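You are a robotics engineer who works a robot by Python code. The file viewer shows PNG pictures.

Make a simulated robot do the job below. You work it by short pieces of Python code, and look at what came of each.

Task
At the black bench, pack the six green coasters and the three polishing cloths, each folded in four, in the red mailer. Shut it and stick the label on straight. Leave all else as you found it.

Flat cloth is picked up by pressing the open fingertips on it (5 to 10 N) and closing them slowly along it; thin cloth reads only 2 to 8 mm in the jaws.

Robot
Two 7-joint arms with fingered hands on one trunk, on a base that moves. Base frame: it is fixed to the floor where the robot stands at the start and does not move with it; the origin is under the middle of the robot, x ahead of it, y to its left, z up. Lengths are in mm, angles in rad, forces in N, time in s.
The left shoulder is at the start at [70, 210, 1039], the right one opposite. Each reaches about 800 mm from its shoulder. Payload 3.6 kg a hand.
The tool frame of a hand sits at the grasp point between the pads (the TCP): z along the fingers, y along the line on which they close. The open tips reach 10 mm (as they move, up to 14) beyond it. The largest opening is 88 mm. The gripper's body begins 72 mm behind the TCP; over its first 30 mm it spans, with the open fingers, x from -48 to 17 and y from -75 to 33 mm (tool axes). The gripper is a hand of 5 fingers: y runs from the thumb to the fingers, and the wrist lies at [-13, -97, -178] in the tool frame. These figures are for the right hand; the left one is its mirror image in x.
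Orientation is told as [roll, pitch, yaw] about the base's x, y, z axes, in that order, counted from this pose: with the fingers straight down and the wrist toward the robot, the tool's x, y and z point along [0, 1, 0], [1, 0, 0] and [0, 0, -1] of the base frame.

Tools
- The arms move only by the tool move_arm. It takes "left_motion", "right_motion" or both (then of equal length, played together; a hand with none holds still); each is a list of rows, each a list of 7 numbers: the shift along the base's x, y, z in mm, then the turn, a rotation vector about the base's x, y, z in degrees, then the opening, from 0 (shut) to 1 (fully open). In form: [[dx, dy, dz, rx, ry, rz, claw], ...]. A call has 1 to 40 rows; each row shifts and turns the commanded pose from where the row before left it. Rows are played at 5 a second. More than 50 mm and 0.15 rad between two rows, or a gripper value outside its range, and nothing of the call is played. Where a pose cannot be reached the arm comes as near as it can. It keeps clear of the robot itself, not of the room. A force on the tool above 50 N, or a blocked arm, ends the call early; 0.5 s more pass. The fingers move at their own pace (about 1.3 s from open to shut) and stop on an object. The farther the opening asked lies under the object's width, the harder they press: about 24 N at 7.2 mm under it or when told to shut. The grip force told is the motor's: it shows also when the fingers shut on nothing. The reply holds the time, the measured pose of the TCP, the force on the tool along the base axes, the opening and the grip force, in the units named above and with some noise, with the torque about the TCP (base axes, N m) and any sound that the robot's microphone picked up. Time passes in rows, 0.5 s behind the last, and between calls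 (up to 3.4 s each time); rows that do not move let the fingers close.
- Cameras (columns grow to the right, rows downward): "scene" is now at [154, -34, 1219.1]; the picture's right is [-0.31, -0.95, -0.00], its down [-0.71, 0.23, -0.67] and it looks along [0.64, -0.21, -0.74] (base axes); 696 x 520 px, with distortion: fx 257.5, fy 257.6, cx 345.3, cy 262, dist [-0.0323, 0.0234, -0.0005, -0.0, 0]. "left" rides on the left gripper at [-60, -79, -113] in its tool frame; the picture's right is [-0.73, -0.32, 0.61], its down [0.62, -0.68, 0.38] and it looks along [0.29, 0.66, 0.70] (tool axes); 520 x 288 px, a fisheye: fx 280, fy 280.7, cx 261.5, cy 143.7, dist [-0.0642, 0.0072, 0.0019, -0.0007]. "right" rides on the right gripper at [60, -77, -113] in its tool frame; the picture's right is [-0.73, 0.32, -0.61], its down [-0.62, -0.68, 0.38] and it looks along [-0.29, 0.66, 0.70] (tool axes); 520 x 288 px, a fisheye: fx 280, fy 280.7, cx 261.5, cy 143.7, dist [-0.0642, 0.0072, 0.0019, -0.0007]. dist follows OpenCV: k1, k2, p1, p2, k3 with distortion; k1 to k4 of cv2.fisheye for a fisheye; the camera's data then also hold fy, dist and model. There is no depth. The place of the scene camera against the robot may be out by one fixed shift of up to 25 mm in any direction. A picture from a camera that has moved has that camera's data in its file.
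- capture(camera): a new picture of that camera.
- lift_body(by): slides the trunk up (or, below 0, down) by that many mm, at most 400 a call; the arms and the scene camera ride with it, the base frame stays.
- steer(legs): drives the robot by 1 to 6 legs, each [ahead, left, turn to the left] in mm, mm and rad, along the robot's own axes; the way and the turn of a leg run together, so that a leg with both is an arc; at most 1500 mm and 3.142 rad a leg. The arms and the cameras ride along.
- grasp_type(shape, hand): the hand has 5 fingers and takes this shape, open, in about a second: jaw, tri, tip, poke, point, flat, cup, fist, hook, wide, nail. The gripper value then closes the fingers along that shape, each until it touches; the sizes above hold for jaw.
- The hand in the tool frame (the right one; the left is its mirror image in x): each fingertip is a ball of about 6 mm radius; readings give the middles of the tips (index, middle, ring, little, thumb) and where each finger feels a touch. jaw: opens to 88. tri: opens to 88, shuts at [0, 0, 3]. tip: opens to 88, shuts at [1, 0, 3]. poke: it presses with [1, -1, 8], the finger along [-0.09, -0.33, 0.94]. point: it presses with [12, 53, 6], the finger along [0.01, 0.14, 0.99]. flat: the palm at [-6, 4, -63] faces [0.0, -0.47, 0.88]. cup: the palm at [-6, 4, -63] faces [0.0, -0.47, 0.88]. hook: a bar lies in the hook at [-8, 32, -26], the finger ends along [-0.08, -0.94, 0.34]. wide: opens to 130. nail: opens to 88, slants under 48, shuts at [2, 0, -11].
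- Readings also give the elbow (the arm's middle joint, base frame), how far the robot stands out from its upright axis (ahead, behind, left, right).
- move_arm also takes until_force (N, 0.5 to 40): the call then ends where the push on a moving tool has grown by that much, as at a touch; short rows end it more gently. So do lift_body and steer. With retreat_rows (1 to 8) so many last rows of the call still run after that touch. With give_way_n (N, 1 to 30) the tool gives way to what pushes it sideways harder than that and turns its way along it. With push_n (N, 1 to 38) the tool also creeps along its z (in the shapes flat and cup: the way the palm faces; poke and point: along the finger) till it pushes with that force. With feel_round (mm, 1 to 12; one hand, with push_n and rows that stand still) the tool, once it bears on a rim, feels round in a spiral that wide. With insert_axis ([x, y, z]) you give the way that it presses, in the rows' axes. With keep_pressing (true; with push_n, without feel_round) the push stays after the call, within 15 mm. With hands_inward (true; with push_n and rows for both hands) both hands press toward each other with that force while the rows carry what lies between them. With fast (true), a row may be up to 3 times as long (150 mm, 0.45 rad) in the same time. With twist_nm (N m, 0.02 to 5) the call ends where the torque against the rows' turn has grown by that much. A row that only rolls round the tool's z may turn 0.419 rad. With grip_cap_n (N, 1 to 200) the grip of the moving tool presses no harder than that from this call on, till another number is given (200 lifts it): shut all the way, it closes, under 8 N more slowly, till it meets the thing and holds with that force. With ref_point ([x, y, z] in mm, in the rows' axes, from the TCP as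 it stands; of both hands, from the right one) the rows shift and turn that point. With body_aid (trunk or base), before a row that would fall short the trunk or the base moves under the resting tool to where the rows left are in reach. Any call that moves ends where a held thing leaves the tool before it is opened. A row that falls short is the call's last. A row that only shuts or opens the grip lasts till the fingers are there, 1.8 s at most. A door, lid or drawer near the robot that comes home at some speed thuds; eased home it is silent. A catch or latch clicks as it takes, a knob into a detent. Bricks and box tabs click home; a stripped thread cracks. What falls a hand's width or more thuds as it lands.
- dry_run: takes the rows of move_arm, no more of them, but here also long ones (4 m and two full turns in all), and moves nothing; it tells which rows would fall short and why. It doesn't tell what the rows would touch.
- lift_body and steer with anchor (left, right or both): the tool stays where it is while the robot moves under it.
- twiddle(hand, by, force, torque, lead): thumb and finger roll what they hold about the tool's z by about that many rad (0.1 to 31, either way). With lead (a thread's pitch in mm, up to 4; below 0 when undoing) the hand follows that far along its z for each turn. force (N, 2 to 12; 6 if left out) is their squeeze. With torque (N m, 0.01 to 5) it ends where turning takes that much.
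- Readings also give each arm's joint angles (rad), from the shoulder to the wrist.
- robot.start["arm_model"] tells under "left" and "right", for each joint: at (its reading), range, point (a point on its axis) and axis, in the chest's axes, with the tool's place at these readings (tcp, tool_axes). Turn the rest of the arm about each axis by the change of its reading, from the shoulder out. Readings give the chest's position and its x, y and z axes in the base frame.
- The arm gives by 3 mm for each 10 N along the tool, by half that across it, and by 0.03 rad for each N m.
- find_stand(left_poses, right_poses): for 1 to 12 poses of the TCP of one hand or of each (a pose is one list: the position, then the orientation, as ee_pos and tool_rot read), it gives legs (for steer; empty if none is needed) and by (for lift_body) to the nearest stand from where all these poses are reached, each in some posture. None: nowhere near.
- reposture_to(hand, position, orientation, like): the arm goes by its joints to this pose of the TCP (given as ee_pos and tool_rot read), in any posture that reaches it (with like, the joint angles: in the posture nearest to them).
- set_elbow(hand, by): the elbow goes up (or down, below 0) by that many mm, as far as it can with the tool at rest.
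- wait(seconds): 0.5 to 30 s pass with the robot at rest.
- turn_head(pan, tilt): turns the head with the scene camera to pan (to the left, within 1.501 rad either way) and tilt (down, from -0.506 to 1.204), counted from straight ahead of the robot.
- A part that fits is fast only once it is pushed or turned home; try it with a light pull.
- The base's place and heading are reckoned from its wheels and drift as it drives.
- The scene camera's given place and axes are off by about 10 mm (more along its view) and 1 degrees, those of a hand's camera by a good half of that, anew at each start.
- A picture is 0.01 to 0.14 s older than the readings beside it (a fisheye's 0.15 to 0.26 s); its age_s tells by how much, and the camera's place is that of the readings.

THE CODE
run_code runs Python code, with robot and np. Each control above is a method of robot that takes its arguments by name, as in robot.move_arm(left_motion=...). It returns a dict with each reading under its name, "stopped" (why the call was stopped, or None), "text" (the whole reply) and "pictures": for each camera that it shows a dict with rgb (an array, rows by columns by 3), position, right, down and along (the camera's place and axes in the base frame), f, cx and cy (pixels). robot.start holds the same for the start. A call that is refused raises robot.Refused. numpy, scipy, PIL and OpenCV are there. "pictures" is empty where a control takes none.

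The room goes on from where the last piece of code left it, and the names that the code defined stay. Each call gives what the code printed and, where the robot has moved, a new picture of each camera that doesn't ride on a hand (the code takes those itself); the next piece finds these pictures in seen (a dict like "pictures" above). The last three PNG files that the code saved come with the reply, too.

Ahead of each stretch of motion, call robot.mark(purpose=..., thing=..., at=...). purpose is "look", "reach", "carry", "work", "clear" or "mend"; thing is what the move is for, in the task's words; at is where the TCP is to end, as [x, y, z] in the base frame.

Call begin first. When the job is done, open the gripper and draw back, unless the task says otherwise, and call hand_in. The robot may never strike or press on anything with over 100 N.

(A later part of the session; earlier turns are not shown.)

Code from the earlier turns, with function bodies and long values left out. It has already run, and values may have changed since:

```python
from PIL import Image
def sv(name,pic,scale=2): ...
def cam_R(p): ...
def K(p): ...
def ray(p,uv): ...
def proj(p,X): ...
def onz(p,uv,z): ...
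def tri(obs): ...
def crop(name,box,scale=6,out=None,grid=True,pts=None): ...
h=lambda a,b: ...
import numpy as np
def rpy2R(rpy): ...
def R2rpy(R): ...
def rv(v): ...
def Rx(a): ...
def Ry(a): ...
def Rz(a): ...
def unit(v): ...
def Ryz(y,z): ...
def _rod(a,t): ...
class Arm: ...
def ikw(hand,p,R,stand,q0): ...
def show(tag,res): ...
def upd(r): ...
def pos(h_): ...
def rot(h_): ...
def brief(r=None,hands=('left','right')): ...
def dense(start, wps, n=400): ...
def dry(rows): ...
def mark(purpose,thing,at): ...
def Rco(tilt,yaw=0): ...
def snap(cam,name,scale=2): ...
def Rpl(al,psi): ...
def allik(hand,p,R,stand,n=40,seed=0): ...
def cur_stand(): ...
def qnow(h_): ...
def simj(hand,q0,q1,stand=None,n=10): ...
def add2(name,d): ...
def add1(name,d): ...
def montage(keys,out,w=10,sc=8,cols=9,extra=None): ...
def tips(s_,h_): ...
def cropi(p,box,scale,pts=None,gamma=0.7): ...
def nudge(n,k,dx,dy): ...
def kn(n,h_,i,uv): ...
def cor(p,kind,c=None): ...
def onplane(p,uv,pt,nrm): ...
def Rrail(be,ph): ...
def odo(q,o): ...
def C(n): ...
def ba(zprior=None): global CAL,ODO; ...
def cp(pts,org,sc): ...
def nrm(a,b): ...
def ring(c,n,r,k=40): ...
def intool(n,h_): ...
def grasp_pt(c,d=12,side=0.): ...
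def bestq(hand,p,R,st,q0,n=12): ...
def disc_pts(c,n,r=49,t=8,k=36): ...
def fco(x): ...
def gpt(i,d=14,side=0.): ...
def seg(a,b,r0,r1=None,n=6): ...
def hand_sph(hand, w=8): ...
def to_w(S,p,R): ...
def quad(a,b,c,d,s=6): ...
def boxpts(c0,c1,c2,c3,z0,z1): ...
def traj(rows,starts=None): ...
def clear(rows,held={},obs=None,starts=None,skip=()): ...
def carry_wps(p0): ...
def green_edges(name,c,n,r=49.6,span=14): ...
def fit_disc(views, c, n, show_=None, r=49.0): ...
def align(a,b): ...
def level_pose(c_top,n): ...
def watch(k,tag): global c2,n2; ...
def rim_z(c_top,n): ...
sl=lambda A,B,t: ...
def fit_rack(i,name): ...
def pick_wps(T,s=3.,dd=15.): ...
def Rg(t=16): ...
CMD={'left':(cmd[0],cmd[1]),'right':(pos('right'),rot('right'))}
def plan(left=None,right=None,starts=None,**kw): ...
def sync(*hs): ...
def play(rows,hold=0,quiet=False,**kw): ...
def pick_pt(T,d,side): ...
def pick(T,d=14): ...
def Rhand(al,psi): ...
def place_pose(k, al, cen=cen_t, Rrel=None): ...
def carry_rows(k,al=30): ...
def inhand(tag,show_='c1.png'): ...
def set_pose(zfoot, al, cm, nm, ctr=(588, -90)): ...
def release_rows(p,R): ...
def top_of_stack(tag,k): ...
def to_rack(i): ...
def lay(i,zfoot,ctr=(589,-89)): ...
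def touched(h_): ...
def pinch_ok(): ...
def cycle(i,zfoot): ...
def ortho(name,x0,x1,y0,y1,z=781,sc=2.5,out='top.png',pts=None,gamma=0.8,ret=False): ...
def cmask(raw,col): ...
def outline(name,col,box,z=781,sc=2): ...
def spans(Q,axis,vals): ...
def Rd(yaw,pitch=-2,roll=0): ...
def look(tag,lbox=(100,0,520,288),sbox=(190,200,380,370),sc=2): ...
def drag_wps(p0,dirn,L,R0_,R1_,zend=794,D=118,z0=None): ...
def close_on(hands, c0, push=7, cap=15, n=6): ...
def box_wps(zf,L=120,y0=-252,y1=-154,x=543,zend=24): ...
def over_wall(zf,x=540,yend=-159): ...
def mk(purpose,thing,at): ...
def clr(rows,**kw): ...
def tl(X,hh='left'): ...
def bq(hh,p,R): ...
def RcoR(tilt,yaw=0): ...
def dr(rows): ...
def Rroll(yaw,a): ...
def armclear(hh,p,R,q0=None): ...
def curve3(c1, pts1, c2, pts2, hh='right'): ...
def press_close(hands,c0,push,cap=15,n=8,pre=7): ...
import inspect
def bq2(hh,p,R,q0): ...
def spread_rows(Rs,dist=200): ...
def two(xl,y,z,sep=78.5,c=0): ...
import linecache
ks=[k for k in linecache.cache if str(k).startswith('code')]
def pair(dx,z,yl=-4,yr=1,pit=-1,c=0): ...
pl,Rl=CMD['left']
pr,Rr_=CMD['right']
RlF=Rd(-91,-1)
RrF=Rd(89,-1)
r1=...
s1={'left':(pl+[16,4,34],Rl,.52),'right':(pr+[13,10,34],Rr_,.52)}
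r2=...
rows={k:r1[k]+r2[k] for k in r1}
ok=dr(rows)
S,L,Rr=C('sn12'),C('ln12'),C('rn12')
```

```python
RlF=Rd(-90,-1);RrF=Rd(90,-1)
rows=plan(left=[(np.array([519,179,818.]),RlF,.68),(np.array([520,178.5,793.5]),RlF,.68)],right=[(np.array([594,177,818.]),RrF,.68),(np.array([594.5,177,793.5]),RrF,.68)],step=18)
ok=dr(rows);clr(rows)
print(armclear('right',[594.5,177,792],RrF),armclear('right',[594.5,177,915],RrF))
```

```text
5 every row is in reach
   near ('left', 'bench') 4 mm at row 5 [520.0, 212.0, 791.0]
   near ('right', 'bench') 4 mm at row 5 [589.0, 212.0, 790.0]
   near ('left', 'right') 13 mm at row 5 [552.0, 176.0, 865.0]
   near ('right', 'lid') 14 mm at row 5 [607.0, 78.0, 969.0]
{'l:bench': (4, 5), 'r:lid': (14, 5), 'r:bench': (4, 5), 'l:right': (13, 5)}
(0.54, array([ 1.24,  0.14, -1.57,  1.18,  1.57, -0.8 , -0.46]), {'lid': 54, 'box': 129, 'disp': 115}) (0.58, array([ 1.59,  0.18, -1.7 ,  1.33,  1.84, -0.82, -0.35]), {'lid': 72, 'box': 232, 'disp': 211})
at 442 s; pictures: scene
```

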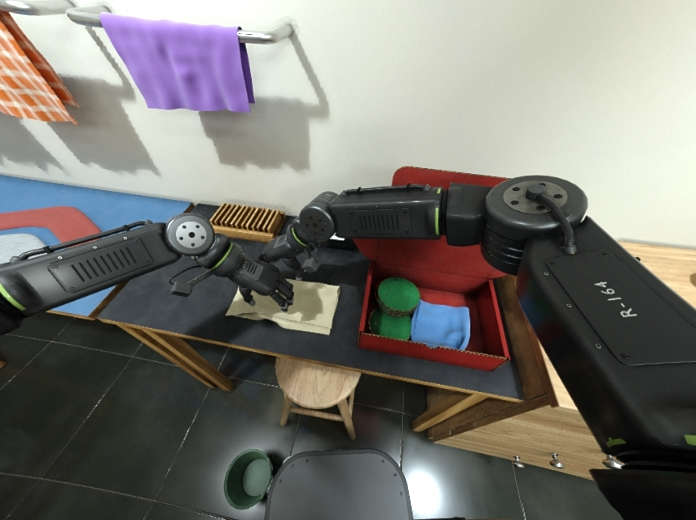

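```python
RlF=Rd(-90,-1);RrF=Rd(87,-1)
rows=plan(left=[(np.array([518,179,818.]),RlF,.68),(np.array([519,178.5,793.5]),RlF,.68)],right=[(np.array([593,177,818.]),RrF,.68),(np.array([593.5,177,793.5]),RrF,.68)],step=18)
clr(rows)
if dr(rows):
    mk('reach','yellow polishing cloth',[593,177,791])
    r=play(rows)
    mk('work','yellow polishing cloth',[593,177,791])
    r=press_close(['left','right'],.68,10,pre=5)
    look('n13',sbox=(195,225,375,365))
```

```text
near ('left', 'bench') 4 mm at row 5 [519.0, 212.0, 791.0]
   near ('right', 'bench') 4 mm at row 5 [590.0, 213.0, 790.0]
   near ('left', 'right') 13 mm at row 5 [551.0, 176.0, 865.0]
   near ('right', 'lid') 18 mm at row 5 [601.0, 77.0, 969.0]
{'l:bench': (4, 5), 'r:lid': (18, 5), 'r:bench': (4, 5), 'l:right': (13, 5)}
5 every row is in reach
t 443.9 stopped: None
  left [519.3, 177.8, 792.7] [0.007, -0.024, -1.569] F [0.1, 0.0, -0.3] w 60.7 gf 0.1 q [1.17, 0.86, -1.5, 1.7, 1.88, -1.0, -1.12] elb [290.0, 436.0, 1034.0]
  right [593.6, 177.7, 793.0] [0.005, -0.012, 1.515] F [0.6, 2.7, 2.7] w 61.2 gf 0.0 q [1.45, 0.12, -1.89, 1.23, 1.8, -0.58, -0.36] elb [499.0, -180.0, 1072.0]
  ! left joints allow a turn about the tool's z of: [1.396, -2.793]
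  ! right joints allow a turn about the tool's z of: [0.0, -0.698]
t 447.7 stopped: None
  left [519.6, 176.2, 789.7] [0.014, -0.03, -1.571] F [1.0, -2.4, 11.6] w 10.3 gf 14.6 q [1.16, 0.86, -1.49, 1.69, 1.88, -0.99, -1.14] elb [291.0, 434.9, 1031.1]
  right [592.6, 178.3, 790.8] [0.005, -0.017, 1.515] F [-0.6, 4.4, 11.2] w 10.8 gf 15.5 q [1.44, 0.11, -1.88, 1.21, 1.8, -0.58, -0.38] elb [498.0, -178.0, 1068.0]
  ! left_mean force: [-0.23, -1.35, 8.74]
  ! right_mean force: [0.24, 3.84, 8.67]
  ! left joints allow a turn about the tool's z of: [1.222, -2.793]
  ! right joints allow a turn about the tool's z of: [0.0, -0.698]
left [[-3.9, 10.4, 3.3], [9.0, 10.1, 2.3], [22.4, 7.8, 1.2], [37.0, 7.1, -10.1], [-1.1, -4.4, 0.4]]
right [[5.5, 9.1, 3.8], [-8.7, 11.8, 3.2], [-23.2, 6.1, 0.3], [-36.8, 7.7, -10.3], [0.9, -4.9, -0.7]]
at 448 s; pictures: scene, c2.png, c1.png
```

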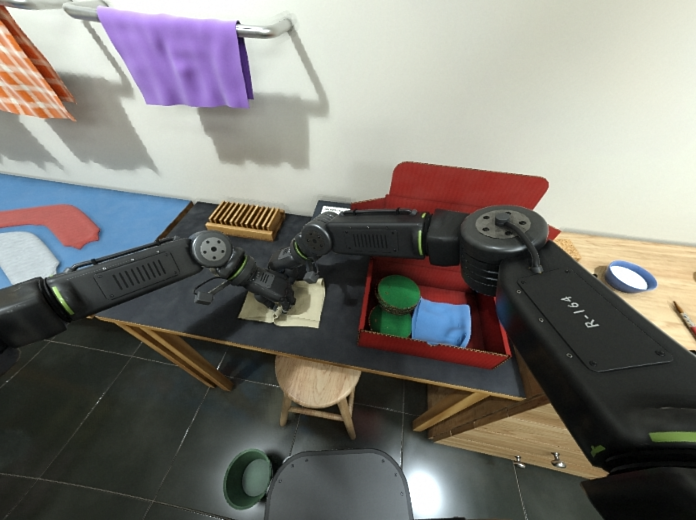

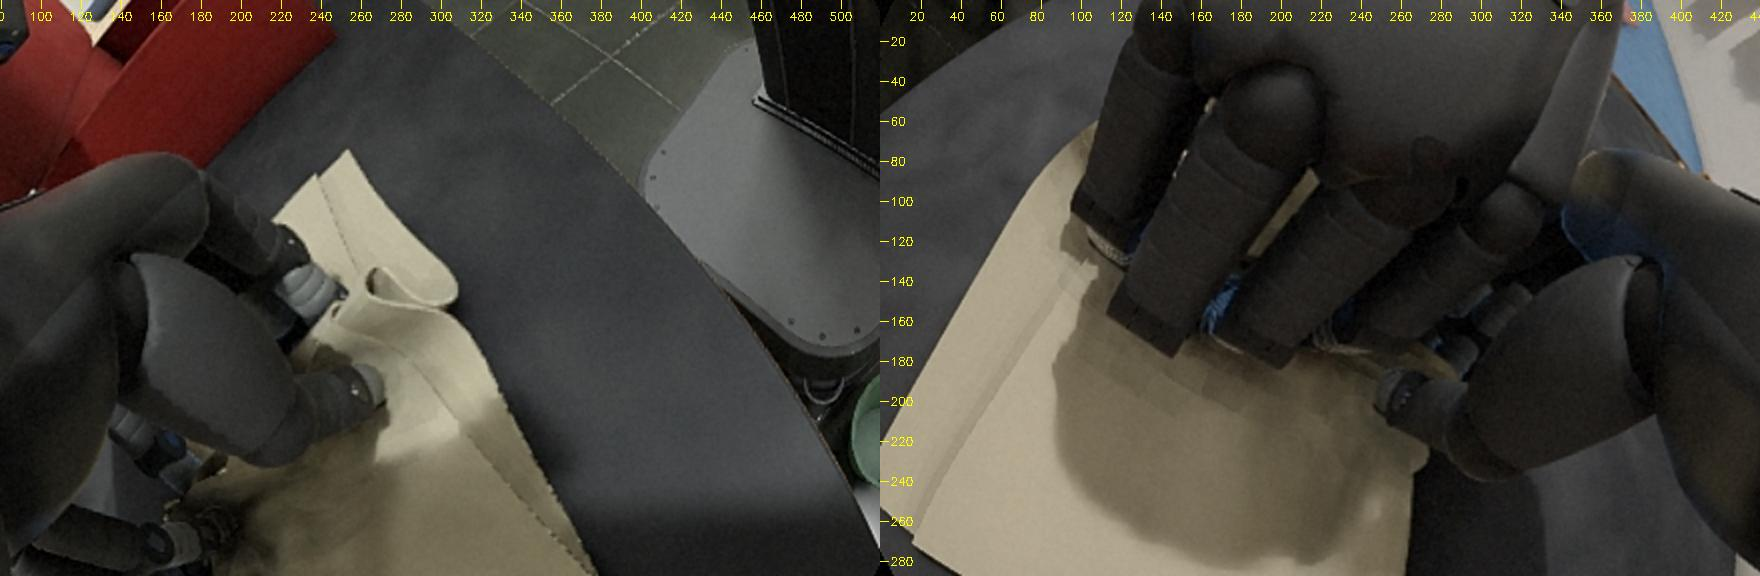

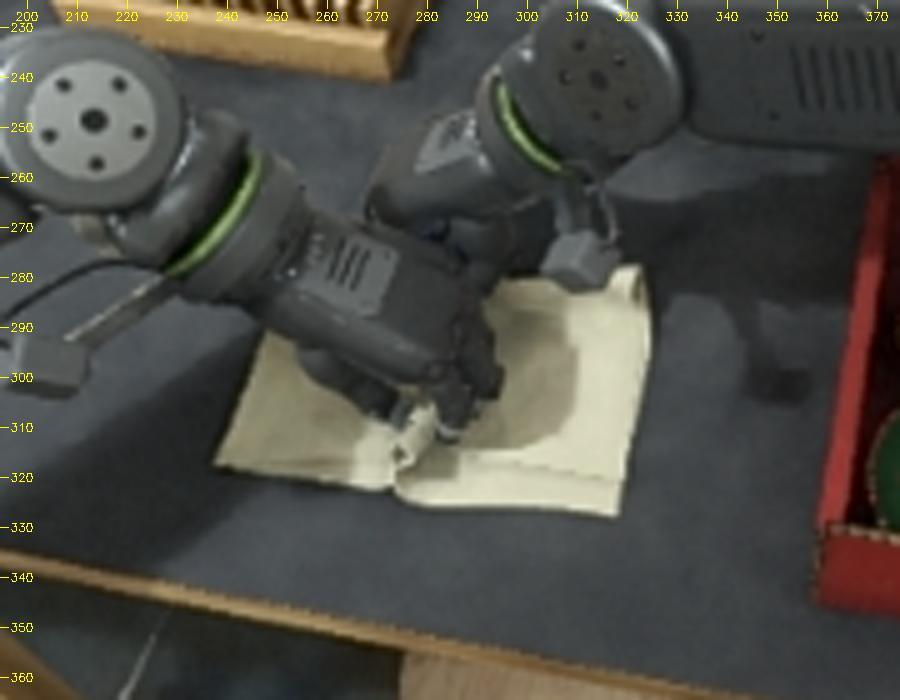

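```python
sync('left','right')
mk('work','yellow polishing cloth',[578,177,915])
dz=[2,3,5,9,14,18,20,20,18,12,6]
dx=[0,0,0,0,-1,-2,-2,-3,-3,-2,-2]
r=play({'left_motion':[[a,0,d,0,0,0,0] for a,d in zip(dx,dz)],'right_motion':[[a,0,d,0,0,0,0] for a,d in zip(dx,dz)]},hold=1,grip_cap_n=18)
look('n14',sbox=(195,225,375,365))
```

```text
left is off its command by [ 0.3  2.  -5.5]
   right is off its command by [ 0.4 -0.8 -4.5]
t 450.8 stopped: None
  left [504.9, 178.2, 911.2] [0.009, -0.025, -1.569] F [1.7, -0.2, -1.5] w 2.3 gf 18.1 q [1.36, 0.96, -1.41, 1.89, 1.97, -1.16, -0.93] elb [279.0, 454.0, 1083.0]
  right [578.0, 177.5, 913.3] [0.005, -0.012, 1.515] F [-0.9, 3.1, 1.2] w 3.7 gf 18.4 q [1.69, 0.18, -1.82, 1.44, 1.84, -0.71, -0.18] elb [504.0, -200.0, 1148.0]
  ! left joints allow a turn about the tool's z of: [1.222, -2.793]
  ! right joints allow a turn about the tool's z of: [1.222, -0.873]
at 452 s; pictures: scene, c2.png, c1.png
```

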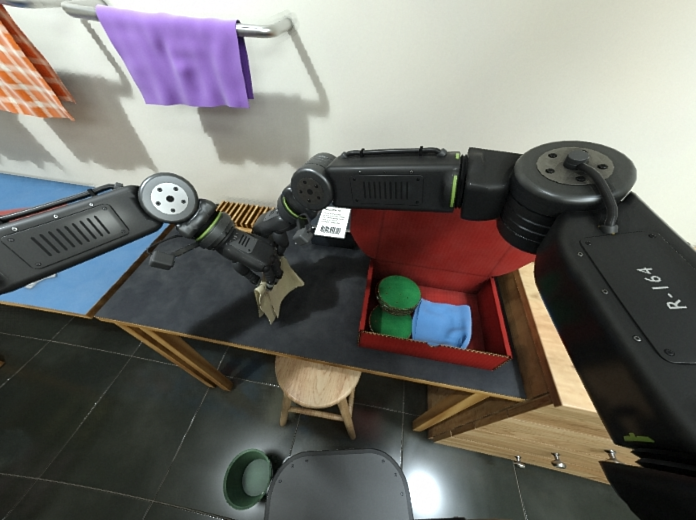

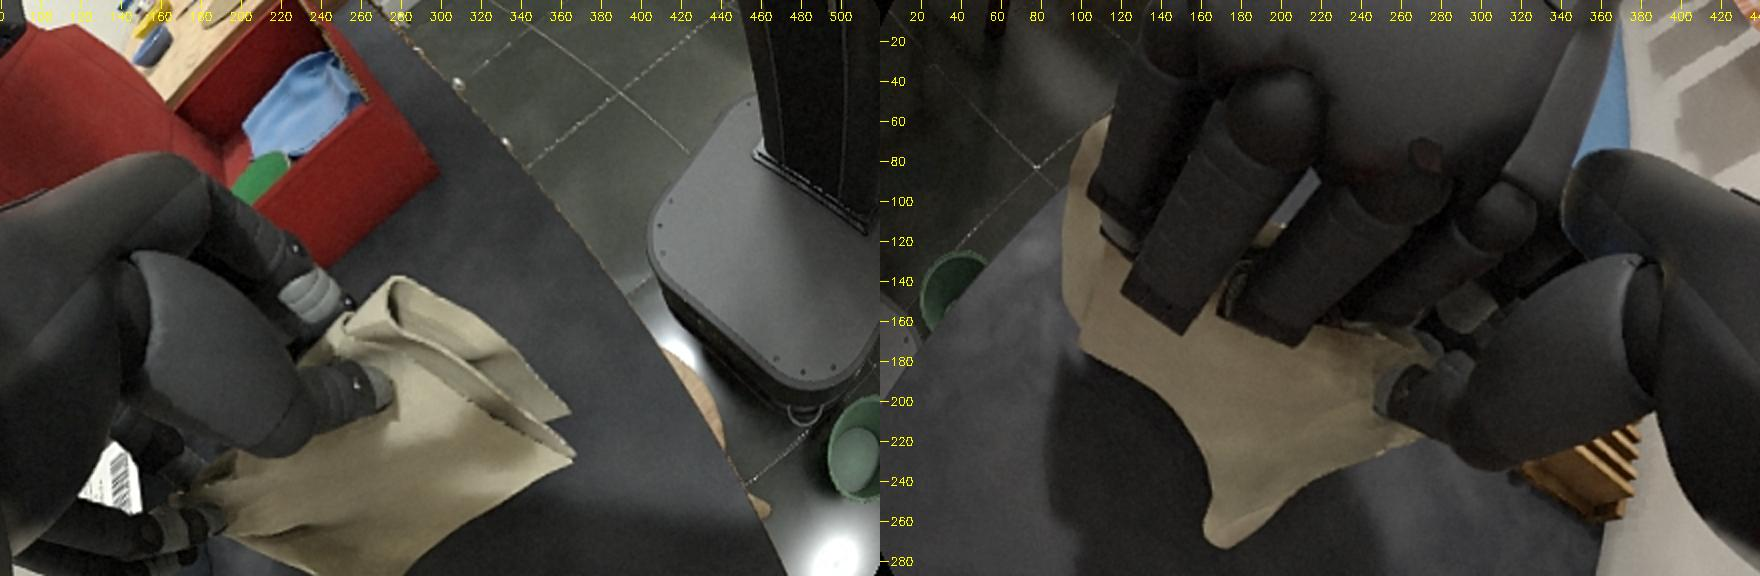

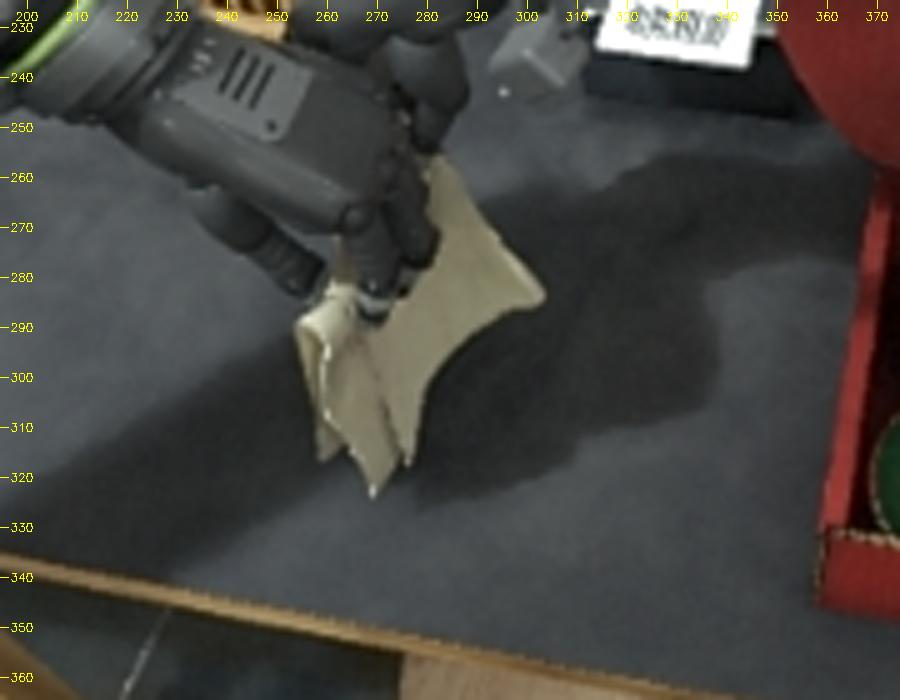

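```python
sync()
RLm=Ry(-5)@Rd(-92.7,-1);RRm=Ry(-5)@Rd(86,-1)
def two(xl,y,z,sep=74.0,c=0):
    d=np.array([np.cos(np.radians(-2.7)),np.sin(np.radians(-2.7)),0])
    pl=np.array([xl,y,z],float);return (pl,RLm,c),(pl+d*sep,RRm,c)
path=[(509,70,918),(508,-15,905),(506,-80,884),(505,-115,866),(503,-150,852),(502,-185,839),(501,-216,828)]
W=[two(*p) for p in path]
rows=plan(left=[w[0] for w in W],right=[w[1] for w in W],step=18)
print(dr(rows));clr(rows)
```

```text
25 every row is in reach
True
   near ('left', 'right') 12 mm at row 2 [537.0, 152.0, 986.0]
   near ('right', 'box') 16 mm at row 25 [566.0, -262.0, 875.0]
   near ('right', 'lid') 18 mm at row 24 [610.0, -198.0, 856.0]
   near ('left', 'box') 27 mm at row 25 [520.0, -248.0, 856.0]
{'l:box': (27, 25), 'l:bench': (38, 25), 'r:box': (16, 25), 'r:lid': (18, 24), 'r:bench': (38, 25), 'r:stack': (30, 20), 'l:right': (12, 2)}
at 452 s; pictures: scene
```

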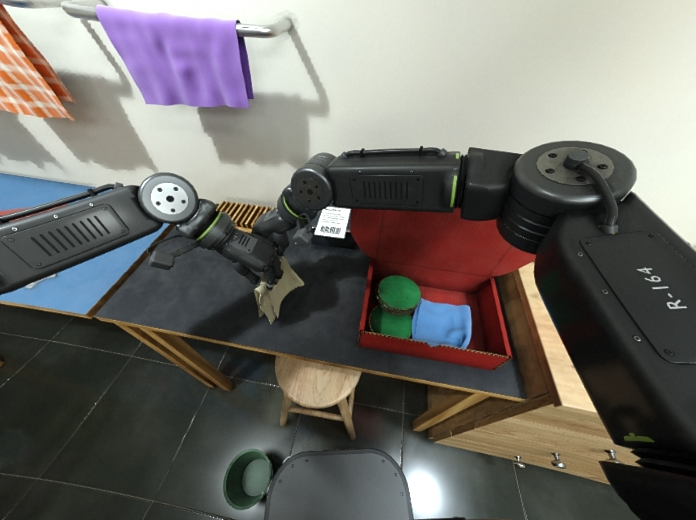

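```python
mk('carry','yellow polishing cloth',(501,-216,828))
rows=plan(left=[w[0] for w in W[:3]],right=[w[1] for w in W[:3]],step=18)
r=play(rows)
look('n15',sbox=(330,220,520,380))
```

```text
t 456.2 stopped: None
  left [506.0, -82.3, 884.4] [0.08, -0.007, -1.623] F [2.7, -0.1, -1.3] w 2.3 gf 18.0 q [1.39, 0.26, -1.55, 1.78, 1.53, -0.94, -0.36] elb [411.0, 293.0, 1065.0]
  right [579.7, -85.2, 883.7] [-0.089, -0.026, 1.501] F [-2.2, 3.0, 2.1] w 3.7 gf 18.1 q [1.72, 1.0, -1.94, 1.99, 1.78, -0.66, -0.51] elb [426.0, -431.0, 1135.0]
  ! left joints allow a turn about the tool's z of: [1.396, -2.269]
  ! right joints allow a turn about the tool's z of: [0.175, -2.443]
at 457 s; pictures: scene, c2.png, c1.png
```

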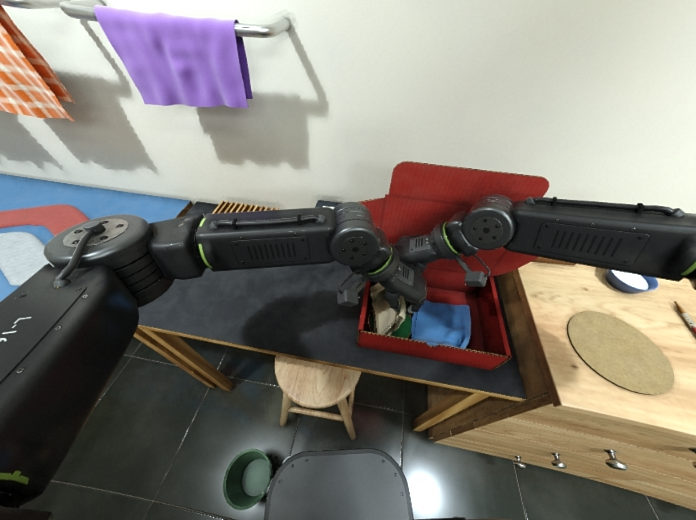

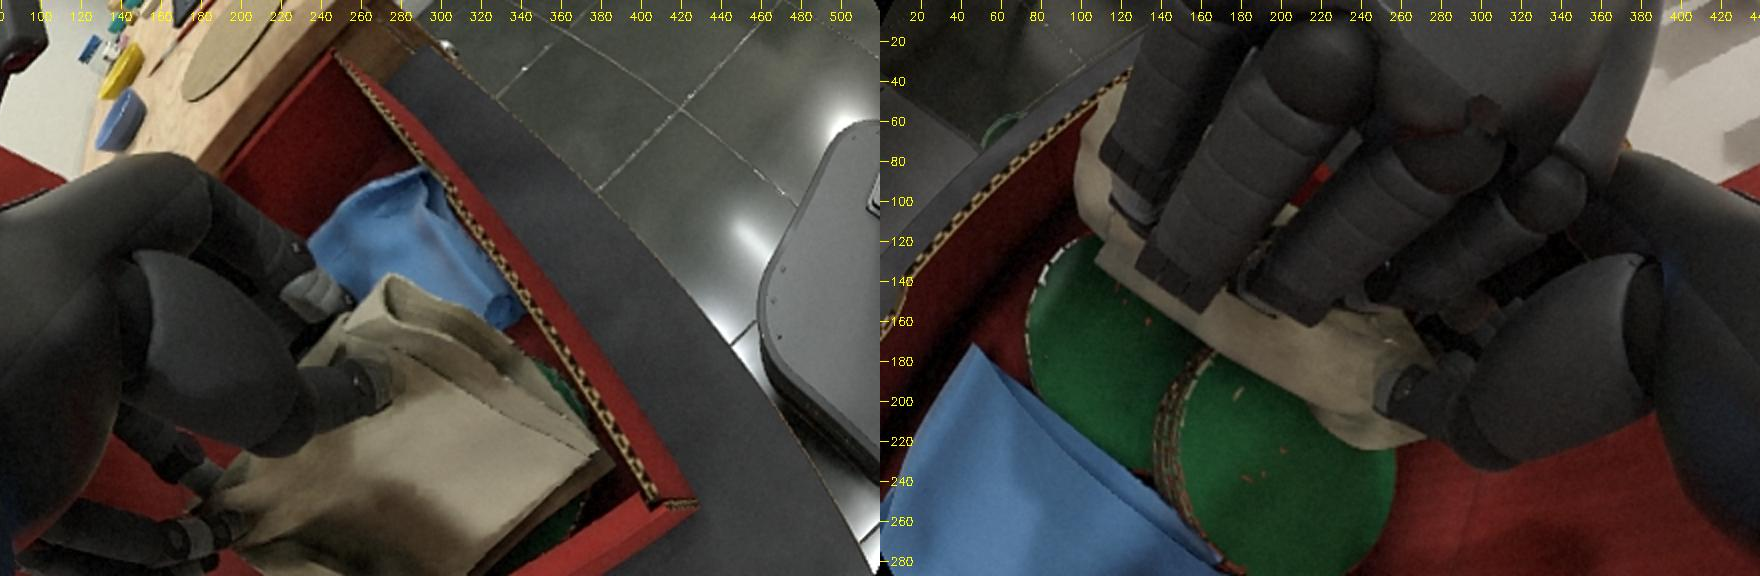

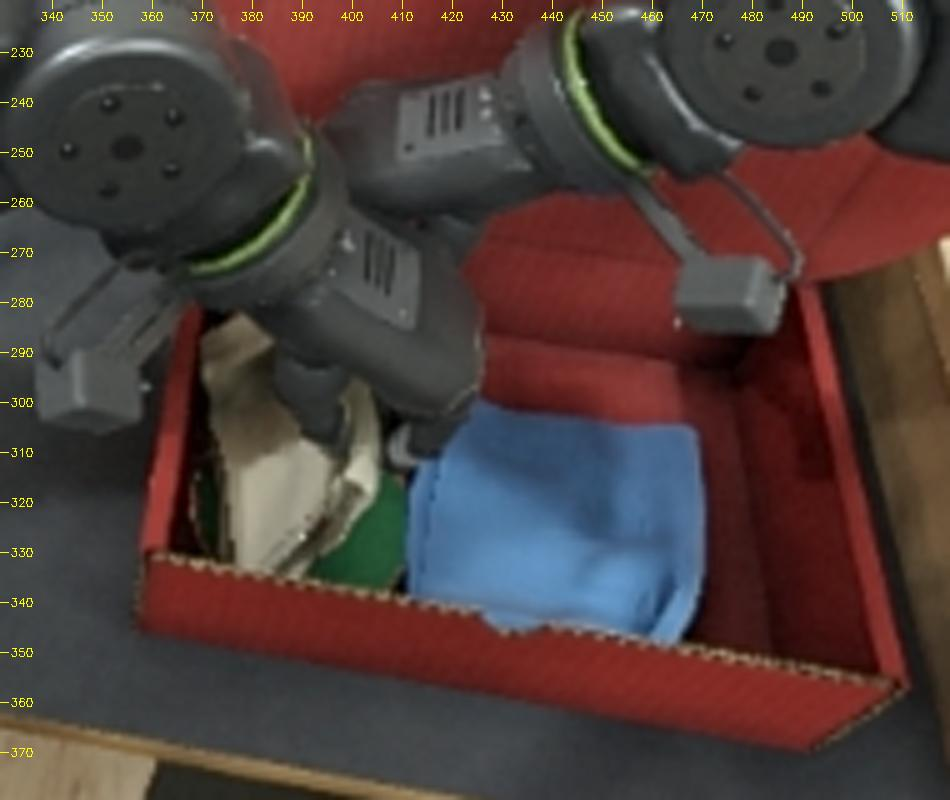

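```python
rows=plan(left=[w[0] for w in W[3:]],right=[w[1] for w in W[3:]],step=18)
if dr(rows):
    r=play(rows)
    look('n16',sbox=(330,220,520,380))
```

```text
10 every row is in reach
t 459.1 stopped: None
  left [501.4, -217.9, 827.8] [0.08, -0.007, -1.623] F [3.1, -0.2, -1.6] w 2.3 gf 18.0 q [1.25, -0.16, -1.6, 1.37, 1.37, -0.88, -0.32] elb [417.9, 161.0, 1026.0]
  right [575.3, -220.9, 827.3] [-0.089, -0.026, 1.501] F [-2.5, 3.1, 2.2] w 3.7 gf 18.1 q [1.56, 1.32, -1.94, 1.91, 2.0, -0.72, -1.08] elb [349.0, -493.0, 1108.0]
  ! left joints allow a turn about the tool's z of: [0.698, -1.396]
  ! right joints allow a turn about the tool's z of: [0.349, -2.618]
at 459 s; pictures: scene, c2.png, c1.png
```

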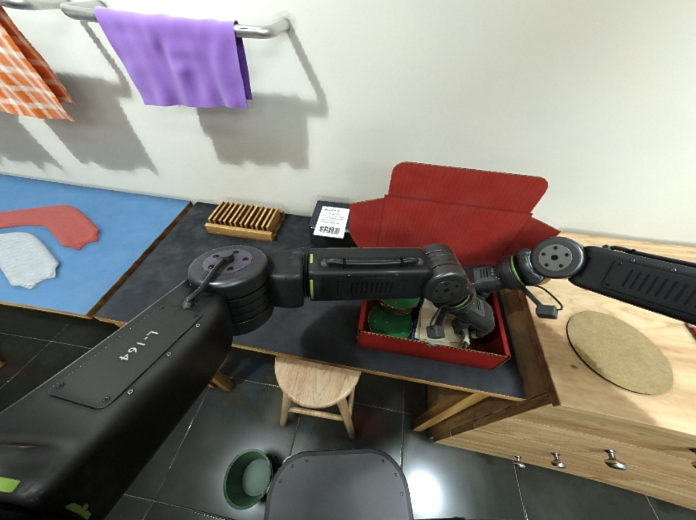

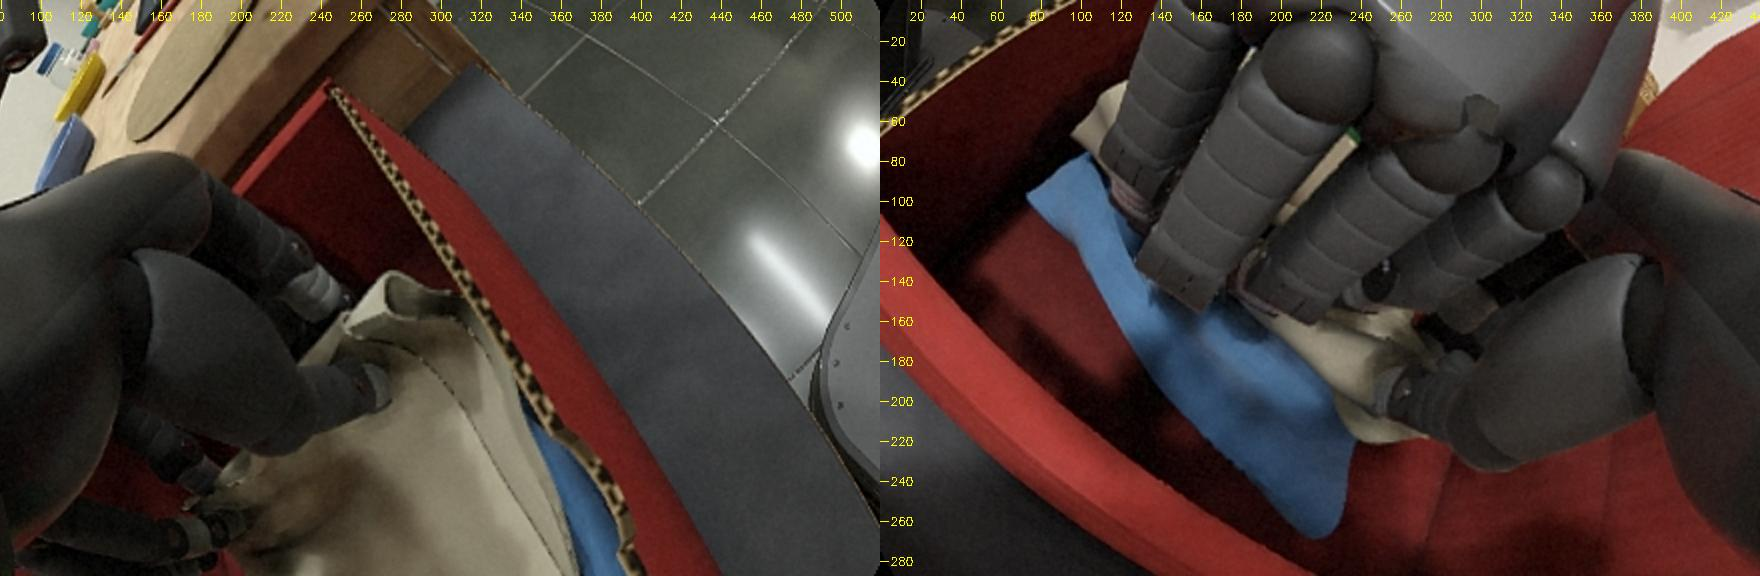

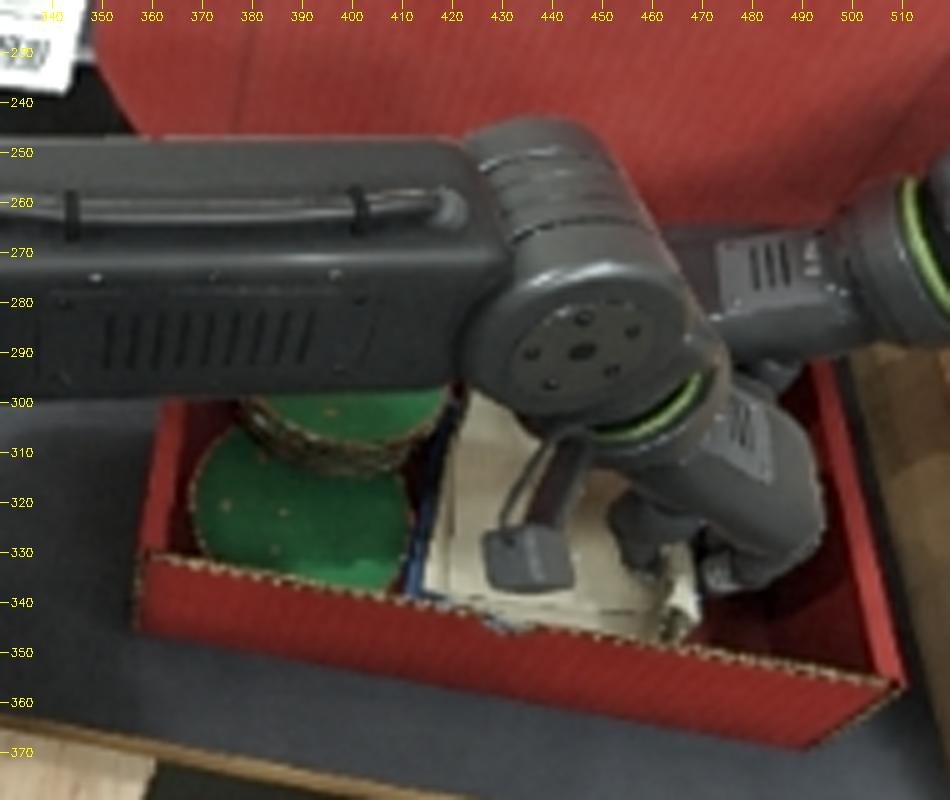

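```python
pl,pr=CMD['left'][0].copy(),CMD['right'][0].copy()
Lw=[(pl+[0,-2,6],RLm,.3),(pl+[-2,-2,40],RLm,.34),(pl+[-8,5,80],RLm,.4),(np.array([482,-110,945.]),RLm,.45),(np.array([490,60,965.]),Rd(-72),.5)]
Rw=[(pr+[0,0,6],RRm,.28),(pr+[-2,0,40],RRm,.32),(pr+[-8,2,80],RRm,.34),(pr+[-14,6,105],RRm,.35),(pr+[-22,14,125],Rd(82,-1),.35)]
rows=plan(left=Lw,right=Rw,step=30)
rows['left_motion']=[[0,0,0,0,0,0,.15],[0,0,0,0,0,0,.28]]+[list(r_[:6])+[max(r_[6],.3)] for r_ in rows['left_motion']]
rows['right_motion']=[[0,0,0,0,0,0,.14],[0,0,0,0,0,0,.26]]+[list(r_[:6])+[max(r_[6],.28)] for r_ in rows['right_motion']]
ok=dr(rows);clr(rows)
if ok:
    mk('clear','yellow polishing cloth',Lw[-1][0])
    r=play(rows)
    look('n17',sbox=(330,220,520,380))
```

```text
17 every row is in reach
   near ('left', 'right') 11 mm at row 5 [527.0, -224.0, 935.0]
   near ('right', 'box') 14 mm at row 1 [566.0, -264.0, 874.0]
   near ('right', 'lid') 17 mm at row 4 [611.0, -198.0, 857.0]
   near ('left', 'box') 19 mm at row 4 [493.0, -255.0, 857.0]
{'l:box': (19, 4), 'l:bench': (38, 1), 'r:box': (14, 1), 'r:lid': (17, 4), 'r:bench': (38, 1), 'l:right': (11, 5)}
t 464.7 stopped: None
  left [489.7, 59.7, 964.7] [-0.003, -0.028, -1.262] F [-0.2, -0.8, -1.0] w 43.2 gf 0.2 q [1.49, 0.75, -1.4, 2.11, 1.63, -1.02, -0.09] elb [332.0, 417.0, 1104.0]
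  right [552.6, -205.3, 953.0] [-0.002, -0.019, 1.429] F [0.4, 2.4, 1.7] w 32.0 gf 0.0 q [1.83, 1.39, -1.82, 2.05, 2.03, -1.02, -0.72] elb [331.0, -502.0, 1134.0]
  ! left joints allow a turn about the tool's z of: [1.571, -3.142]
  ! right joints allow a turn about the tool's z of: [2.618, -1.222]
at 465 s; pictures: scene, c2.png, c1.png
```

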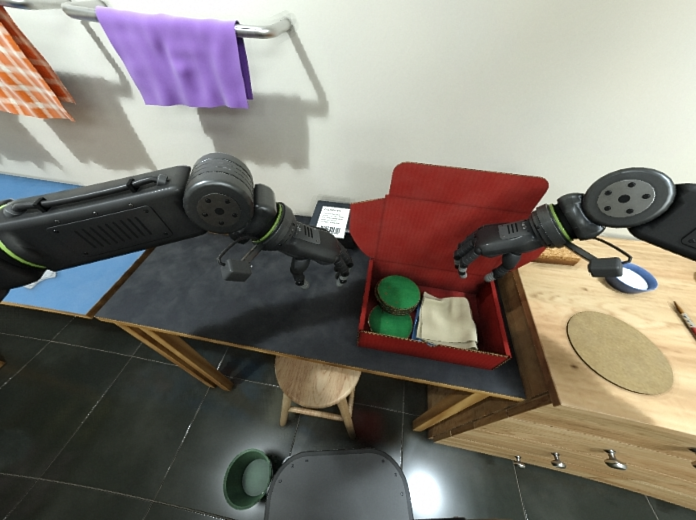

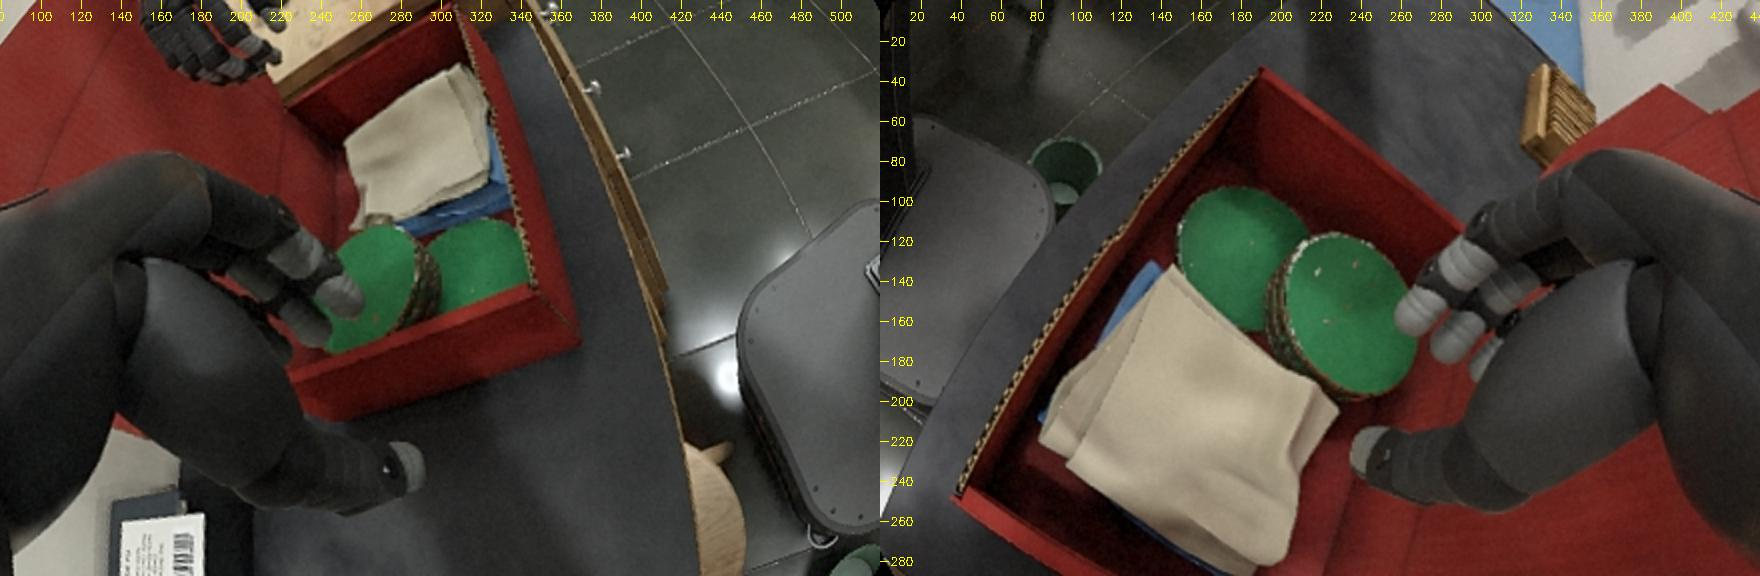

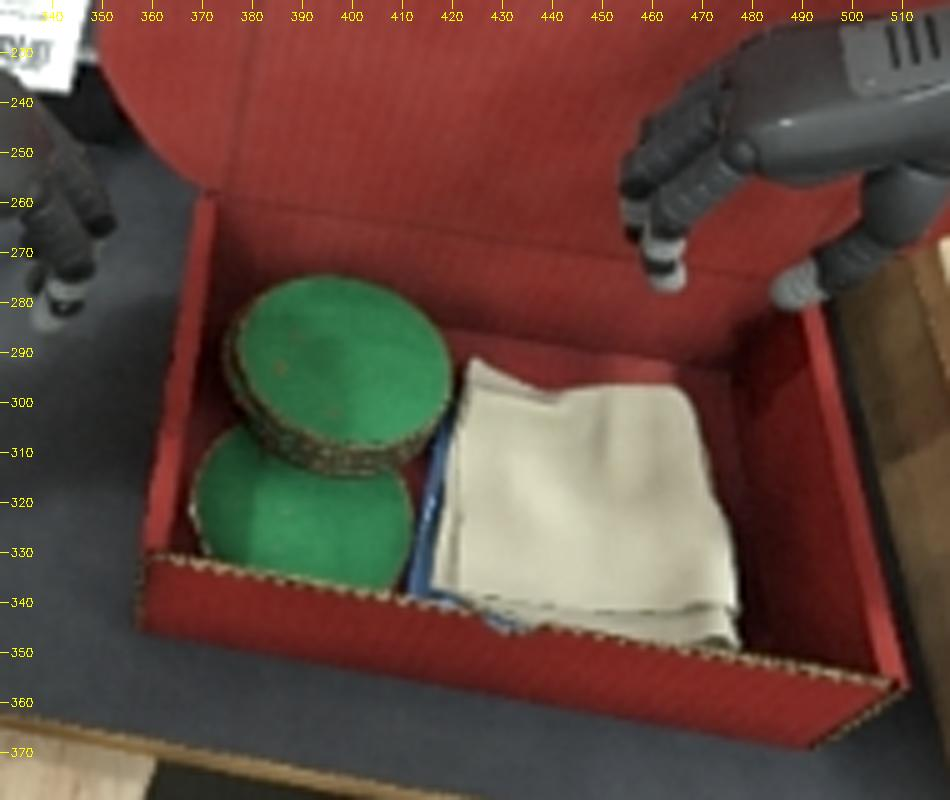

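```python
S,L,Rr=C('sn17'),C('ln17'),C('rn17')
print('NRtop',tri([(S,(477.5,341)),(L,(301,37)),(Rr,(93,232))]))
print('NL',tri([(S,(415.5,337)),(L,(326,91)),(Rr,(146,131))]))
print('FL',tri([(S,(424.5,291.5)),(L,(255,116)),(Rr,(228,204))]))
print('FR',tri([(S,(466,297.5)),(L,(252,72)),(Rr,(202,279))]))
Image.fromarray(cropi('sn17',(60,0,310,130),6,None,1.0)).save('c1.png')
st=cur_stand();print(st)
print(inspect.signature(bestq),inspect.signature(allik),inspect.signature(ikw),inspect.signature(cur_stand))
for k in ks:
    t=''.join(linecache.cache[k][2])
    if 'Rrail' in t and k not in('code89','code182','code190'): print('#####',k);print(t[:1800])
```

```text
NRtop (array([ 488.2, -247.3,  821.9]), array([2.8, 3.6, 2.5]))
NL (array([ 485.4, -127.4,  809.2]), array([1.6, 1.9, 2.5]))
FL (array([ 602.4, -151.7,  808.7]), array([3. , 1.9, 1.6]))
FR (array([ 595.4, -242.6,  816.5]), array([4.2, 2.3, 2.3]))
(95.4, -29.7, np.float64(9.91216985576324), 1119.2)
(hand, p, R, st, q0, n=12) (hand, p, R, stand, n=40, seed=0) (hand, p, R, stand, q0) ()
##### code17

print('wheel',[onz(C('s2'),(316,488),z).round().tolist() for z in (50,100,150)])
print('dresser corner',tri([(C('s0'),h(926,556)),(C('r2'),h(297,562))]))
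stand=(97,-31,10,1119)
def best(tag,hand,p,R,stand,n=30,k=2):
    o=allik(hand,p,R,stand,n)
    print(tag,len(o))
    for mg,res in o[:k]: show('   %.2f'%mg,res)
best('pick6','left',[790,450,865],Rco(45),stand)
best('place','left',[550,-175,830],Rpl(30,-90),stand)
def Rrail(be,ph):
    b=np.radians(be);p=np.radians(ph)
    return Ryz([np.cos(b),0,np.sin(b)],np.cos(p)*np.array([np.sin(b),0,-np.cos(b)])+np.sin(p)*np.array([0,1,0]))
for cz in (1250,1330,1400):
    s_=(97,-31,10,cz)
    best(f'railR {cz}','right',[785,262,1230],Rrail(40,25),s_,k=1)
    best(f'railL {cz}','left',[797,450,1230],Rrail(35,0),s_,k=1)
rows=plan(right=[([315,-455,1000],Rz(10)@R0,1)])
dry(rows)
at 465 s; pictures: c1.png
```

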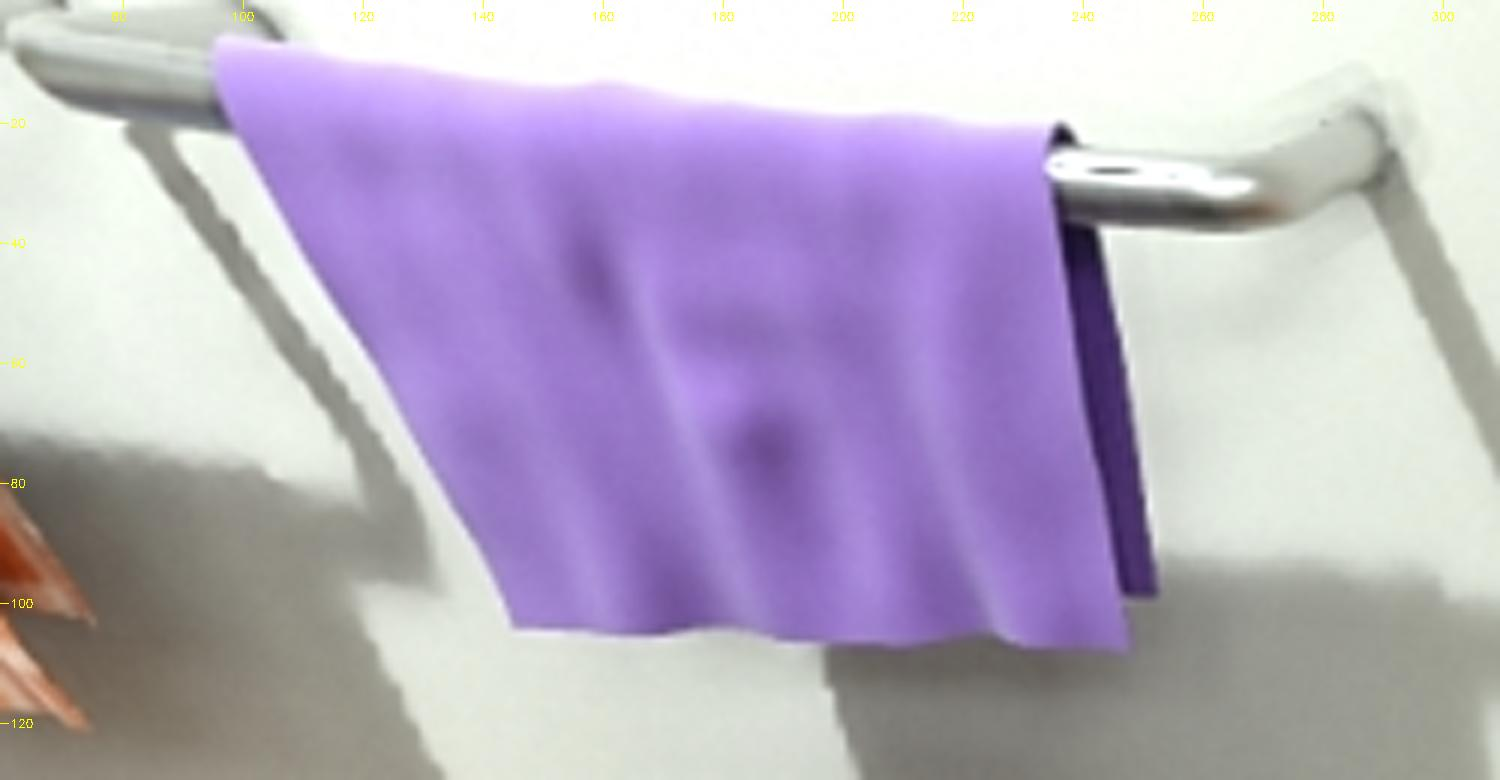

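```python
import time
t0=time.time()
ql,qr=qnow('left'),qnow('right')
for cz in (1220,1300,1380):
    s_=(95.4,-29.7,9.9,cz)
    for be,ph in[(15,10),(25,15),(25,25),(40,15),(40,25),(55,15)]:
        r_=bestq('right',np.array([785,270,1232.]),Rrail(be,ph),s_,np.array([1.67,0.13,-2.18,1.82,0.82,-1.22,2.18]))
        print(cz,'R',be,ph,None if r_ is None else (round(float(r_[0]),2),r_[1][0].round(2).tolist(),r_[1][3][3].round().tolist()))
    for be,ph in[(15,0),(25,0),(40,0),(55,0)]:
        r_=bestq('left',np.array([795,455,1232.]),Rrail(be,ph),s_,np.array([1.2,1.04,-1.6,1.89,0.79,-0.79,0.92]))
        print(cz,'L',be,ph,None if r_ is None else (round(float(r_[0]),2),r_[1][0].round(2).tolist(),r_[1][3][3].round().tolist()))
print(time.time()-t0)
print([ (j['range']) for j in robot.start['arm_model']['right']['joints']] if 'joints' in robot.start['arm_model']['right'] else robot.start['arm_model']['right'].keys())
```

```text
1220 R 15 10 None
1220 R 25 15 None
1220 R 25 25 None
1220 R 40 15 None
1220 R 40 25 (0.12, [1.78, -0.28, -1.75, 0.67, 0.57, -0.78, 1.71], [456.0, -65.0, 1276.0])
1220 R 55 15 (0.03, [1.71, -0.37, -1.77, 0.61, 0.19, -0.93, 1.81], [444.0, -41.0, 1253.0])
1220 L 15 0 None
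1220 L 25 0 (0.5, [1.83, 0.58, -1.64, 0.53, 1.91, -0.74, -0.32], [361.0, 377.0, 1287.0])
1220 L 40 0 (0.89, [1.6, 0.78, -1.29, 0.92, 1.51, -0.49, -0.11], [326.0, 424.0, 1236.0])
1220 L 55 0 (1.03, [1.45, 0.86, -1.22, 1.06, 1.37, -0.16, 0.0], [307.0, 439.0, 1204.0])
1300 R 15 10 None
1300 R 25 15 None
1300 R 25 25 (0.04, [1.66, -0.36, -1.67, 0.46, 0.83, -0.73, 1.46], [446.0, -43.0, 1323.0])
1300 R 40 15 None
1300 R 40 25 (0.14, [1.64, -0.26, -1.8, 0.72, 0.36, -0.78, 1.89], [463.0, -68.0, 1314.0])
1300 R 55 15 (0.03, [1.46, -0.37, -1.57, 0.59, -0.2, -0.94, 1.84], [443.0, -41.0, 1271.0])
1300 L 15 0 None
1300 L 25 0 (0.69, [1.56, 0.67, -1.27, 0.73, 1.54, -0.69, -0.21], [351.0, 400.0, 1305.0])
1300 L 40 0 (0.95, [1.57, 0.83, -1.56, 0.98, 1.64, -0.24, -0.08], [316.0, 433.0, 1301.0])
1300 L 55 0 (1.02, [1.31, 0.85, -1.24, 1.06, 0.34, 0.0, 1.02], [303.0, 438.0, 1251.0])
1380 R 15 10 None
1380 R 25 15 None
1380 R 25 25 (0.03, [1.49, -0.37, -1.65, 0.43, 0.6, -0.66, 1.58], [444.0, -40.0, 1357.0])
1380 R 40 15 None
1380 R 40 25 (0.09, [1.48, -0.31, -1.85, 0.62, 0.17, -0.74, 2.04], [455.0, -58.0, 1347.0])
1380 R 55 15 None
1380 L 15 0 (0.36, [1.47, 0.48, -1.08, 0.39, 1.45, -0.8, -0.43], [385.0, 356.0, 1366.0])
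1380 L 25 0 (0.71, [1.34, 0.65, -1.07, 0.75, 1.41, -0.61, -0.26], [348.0, 398.0, 1334.0])
1380 L 40 0 (0.9, [1.27, 0.78, -1.24, 0.94, 1.58, -0.21, -0.26], [317.0, 424.0, 1320.0])
1380 L 55 0 (0.92, [1.04, 0.75, -0.93, 0.95, 0.09, 0.1, 1.03], [306.0, 416.0, 1273.0])
2.4381606578826904
dict_keys(['at', 'range', 'point', 'axis', 'slides', 'tcp', 'tool_axes'])
at 465 s; pictures: none, as the robot has not moved
```

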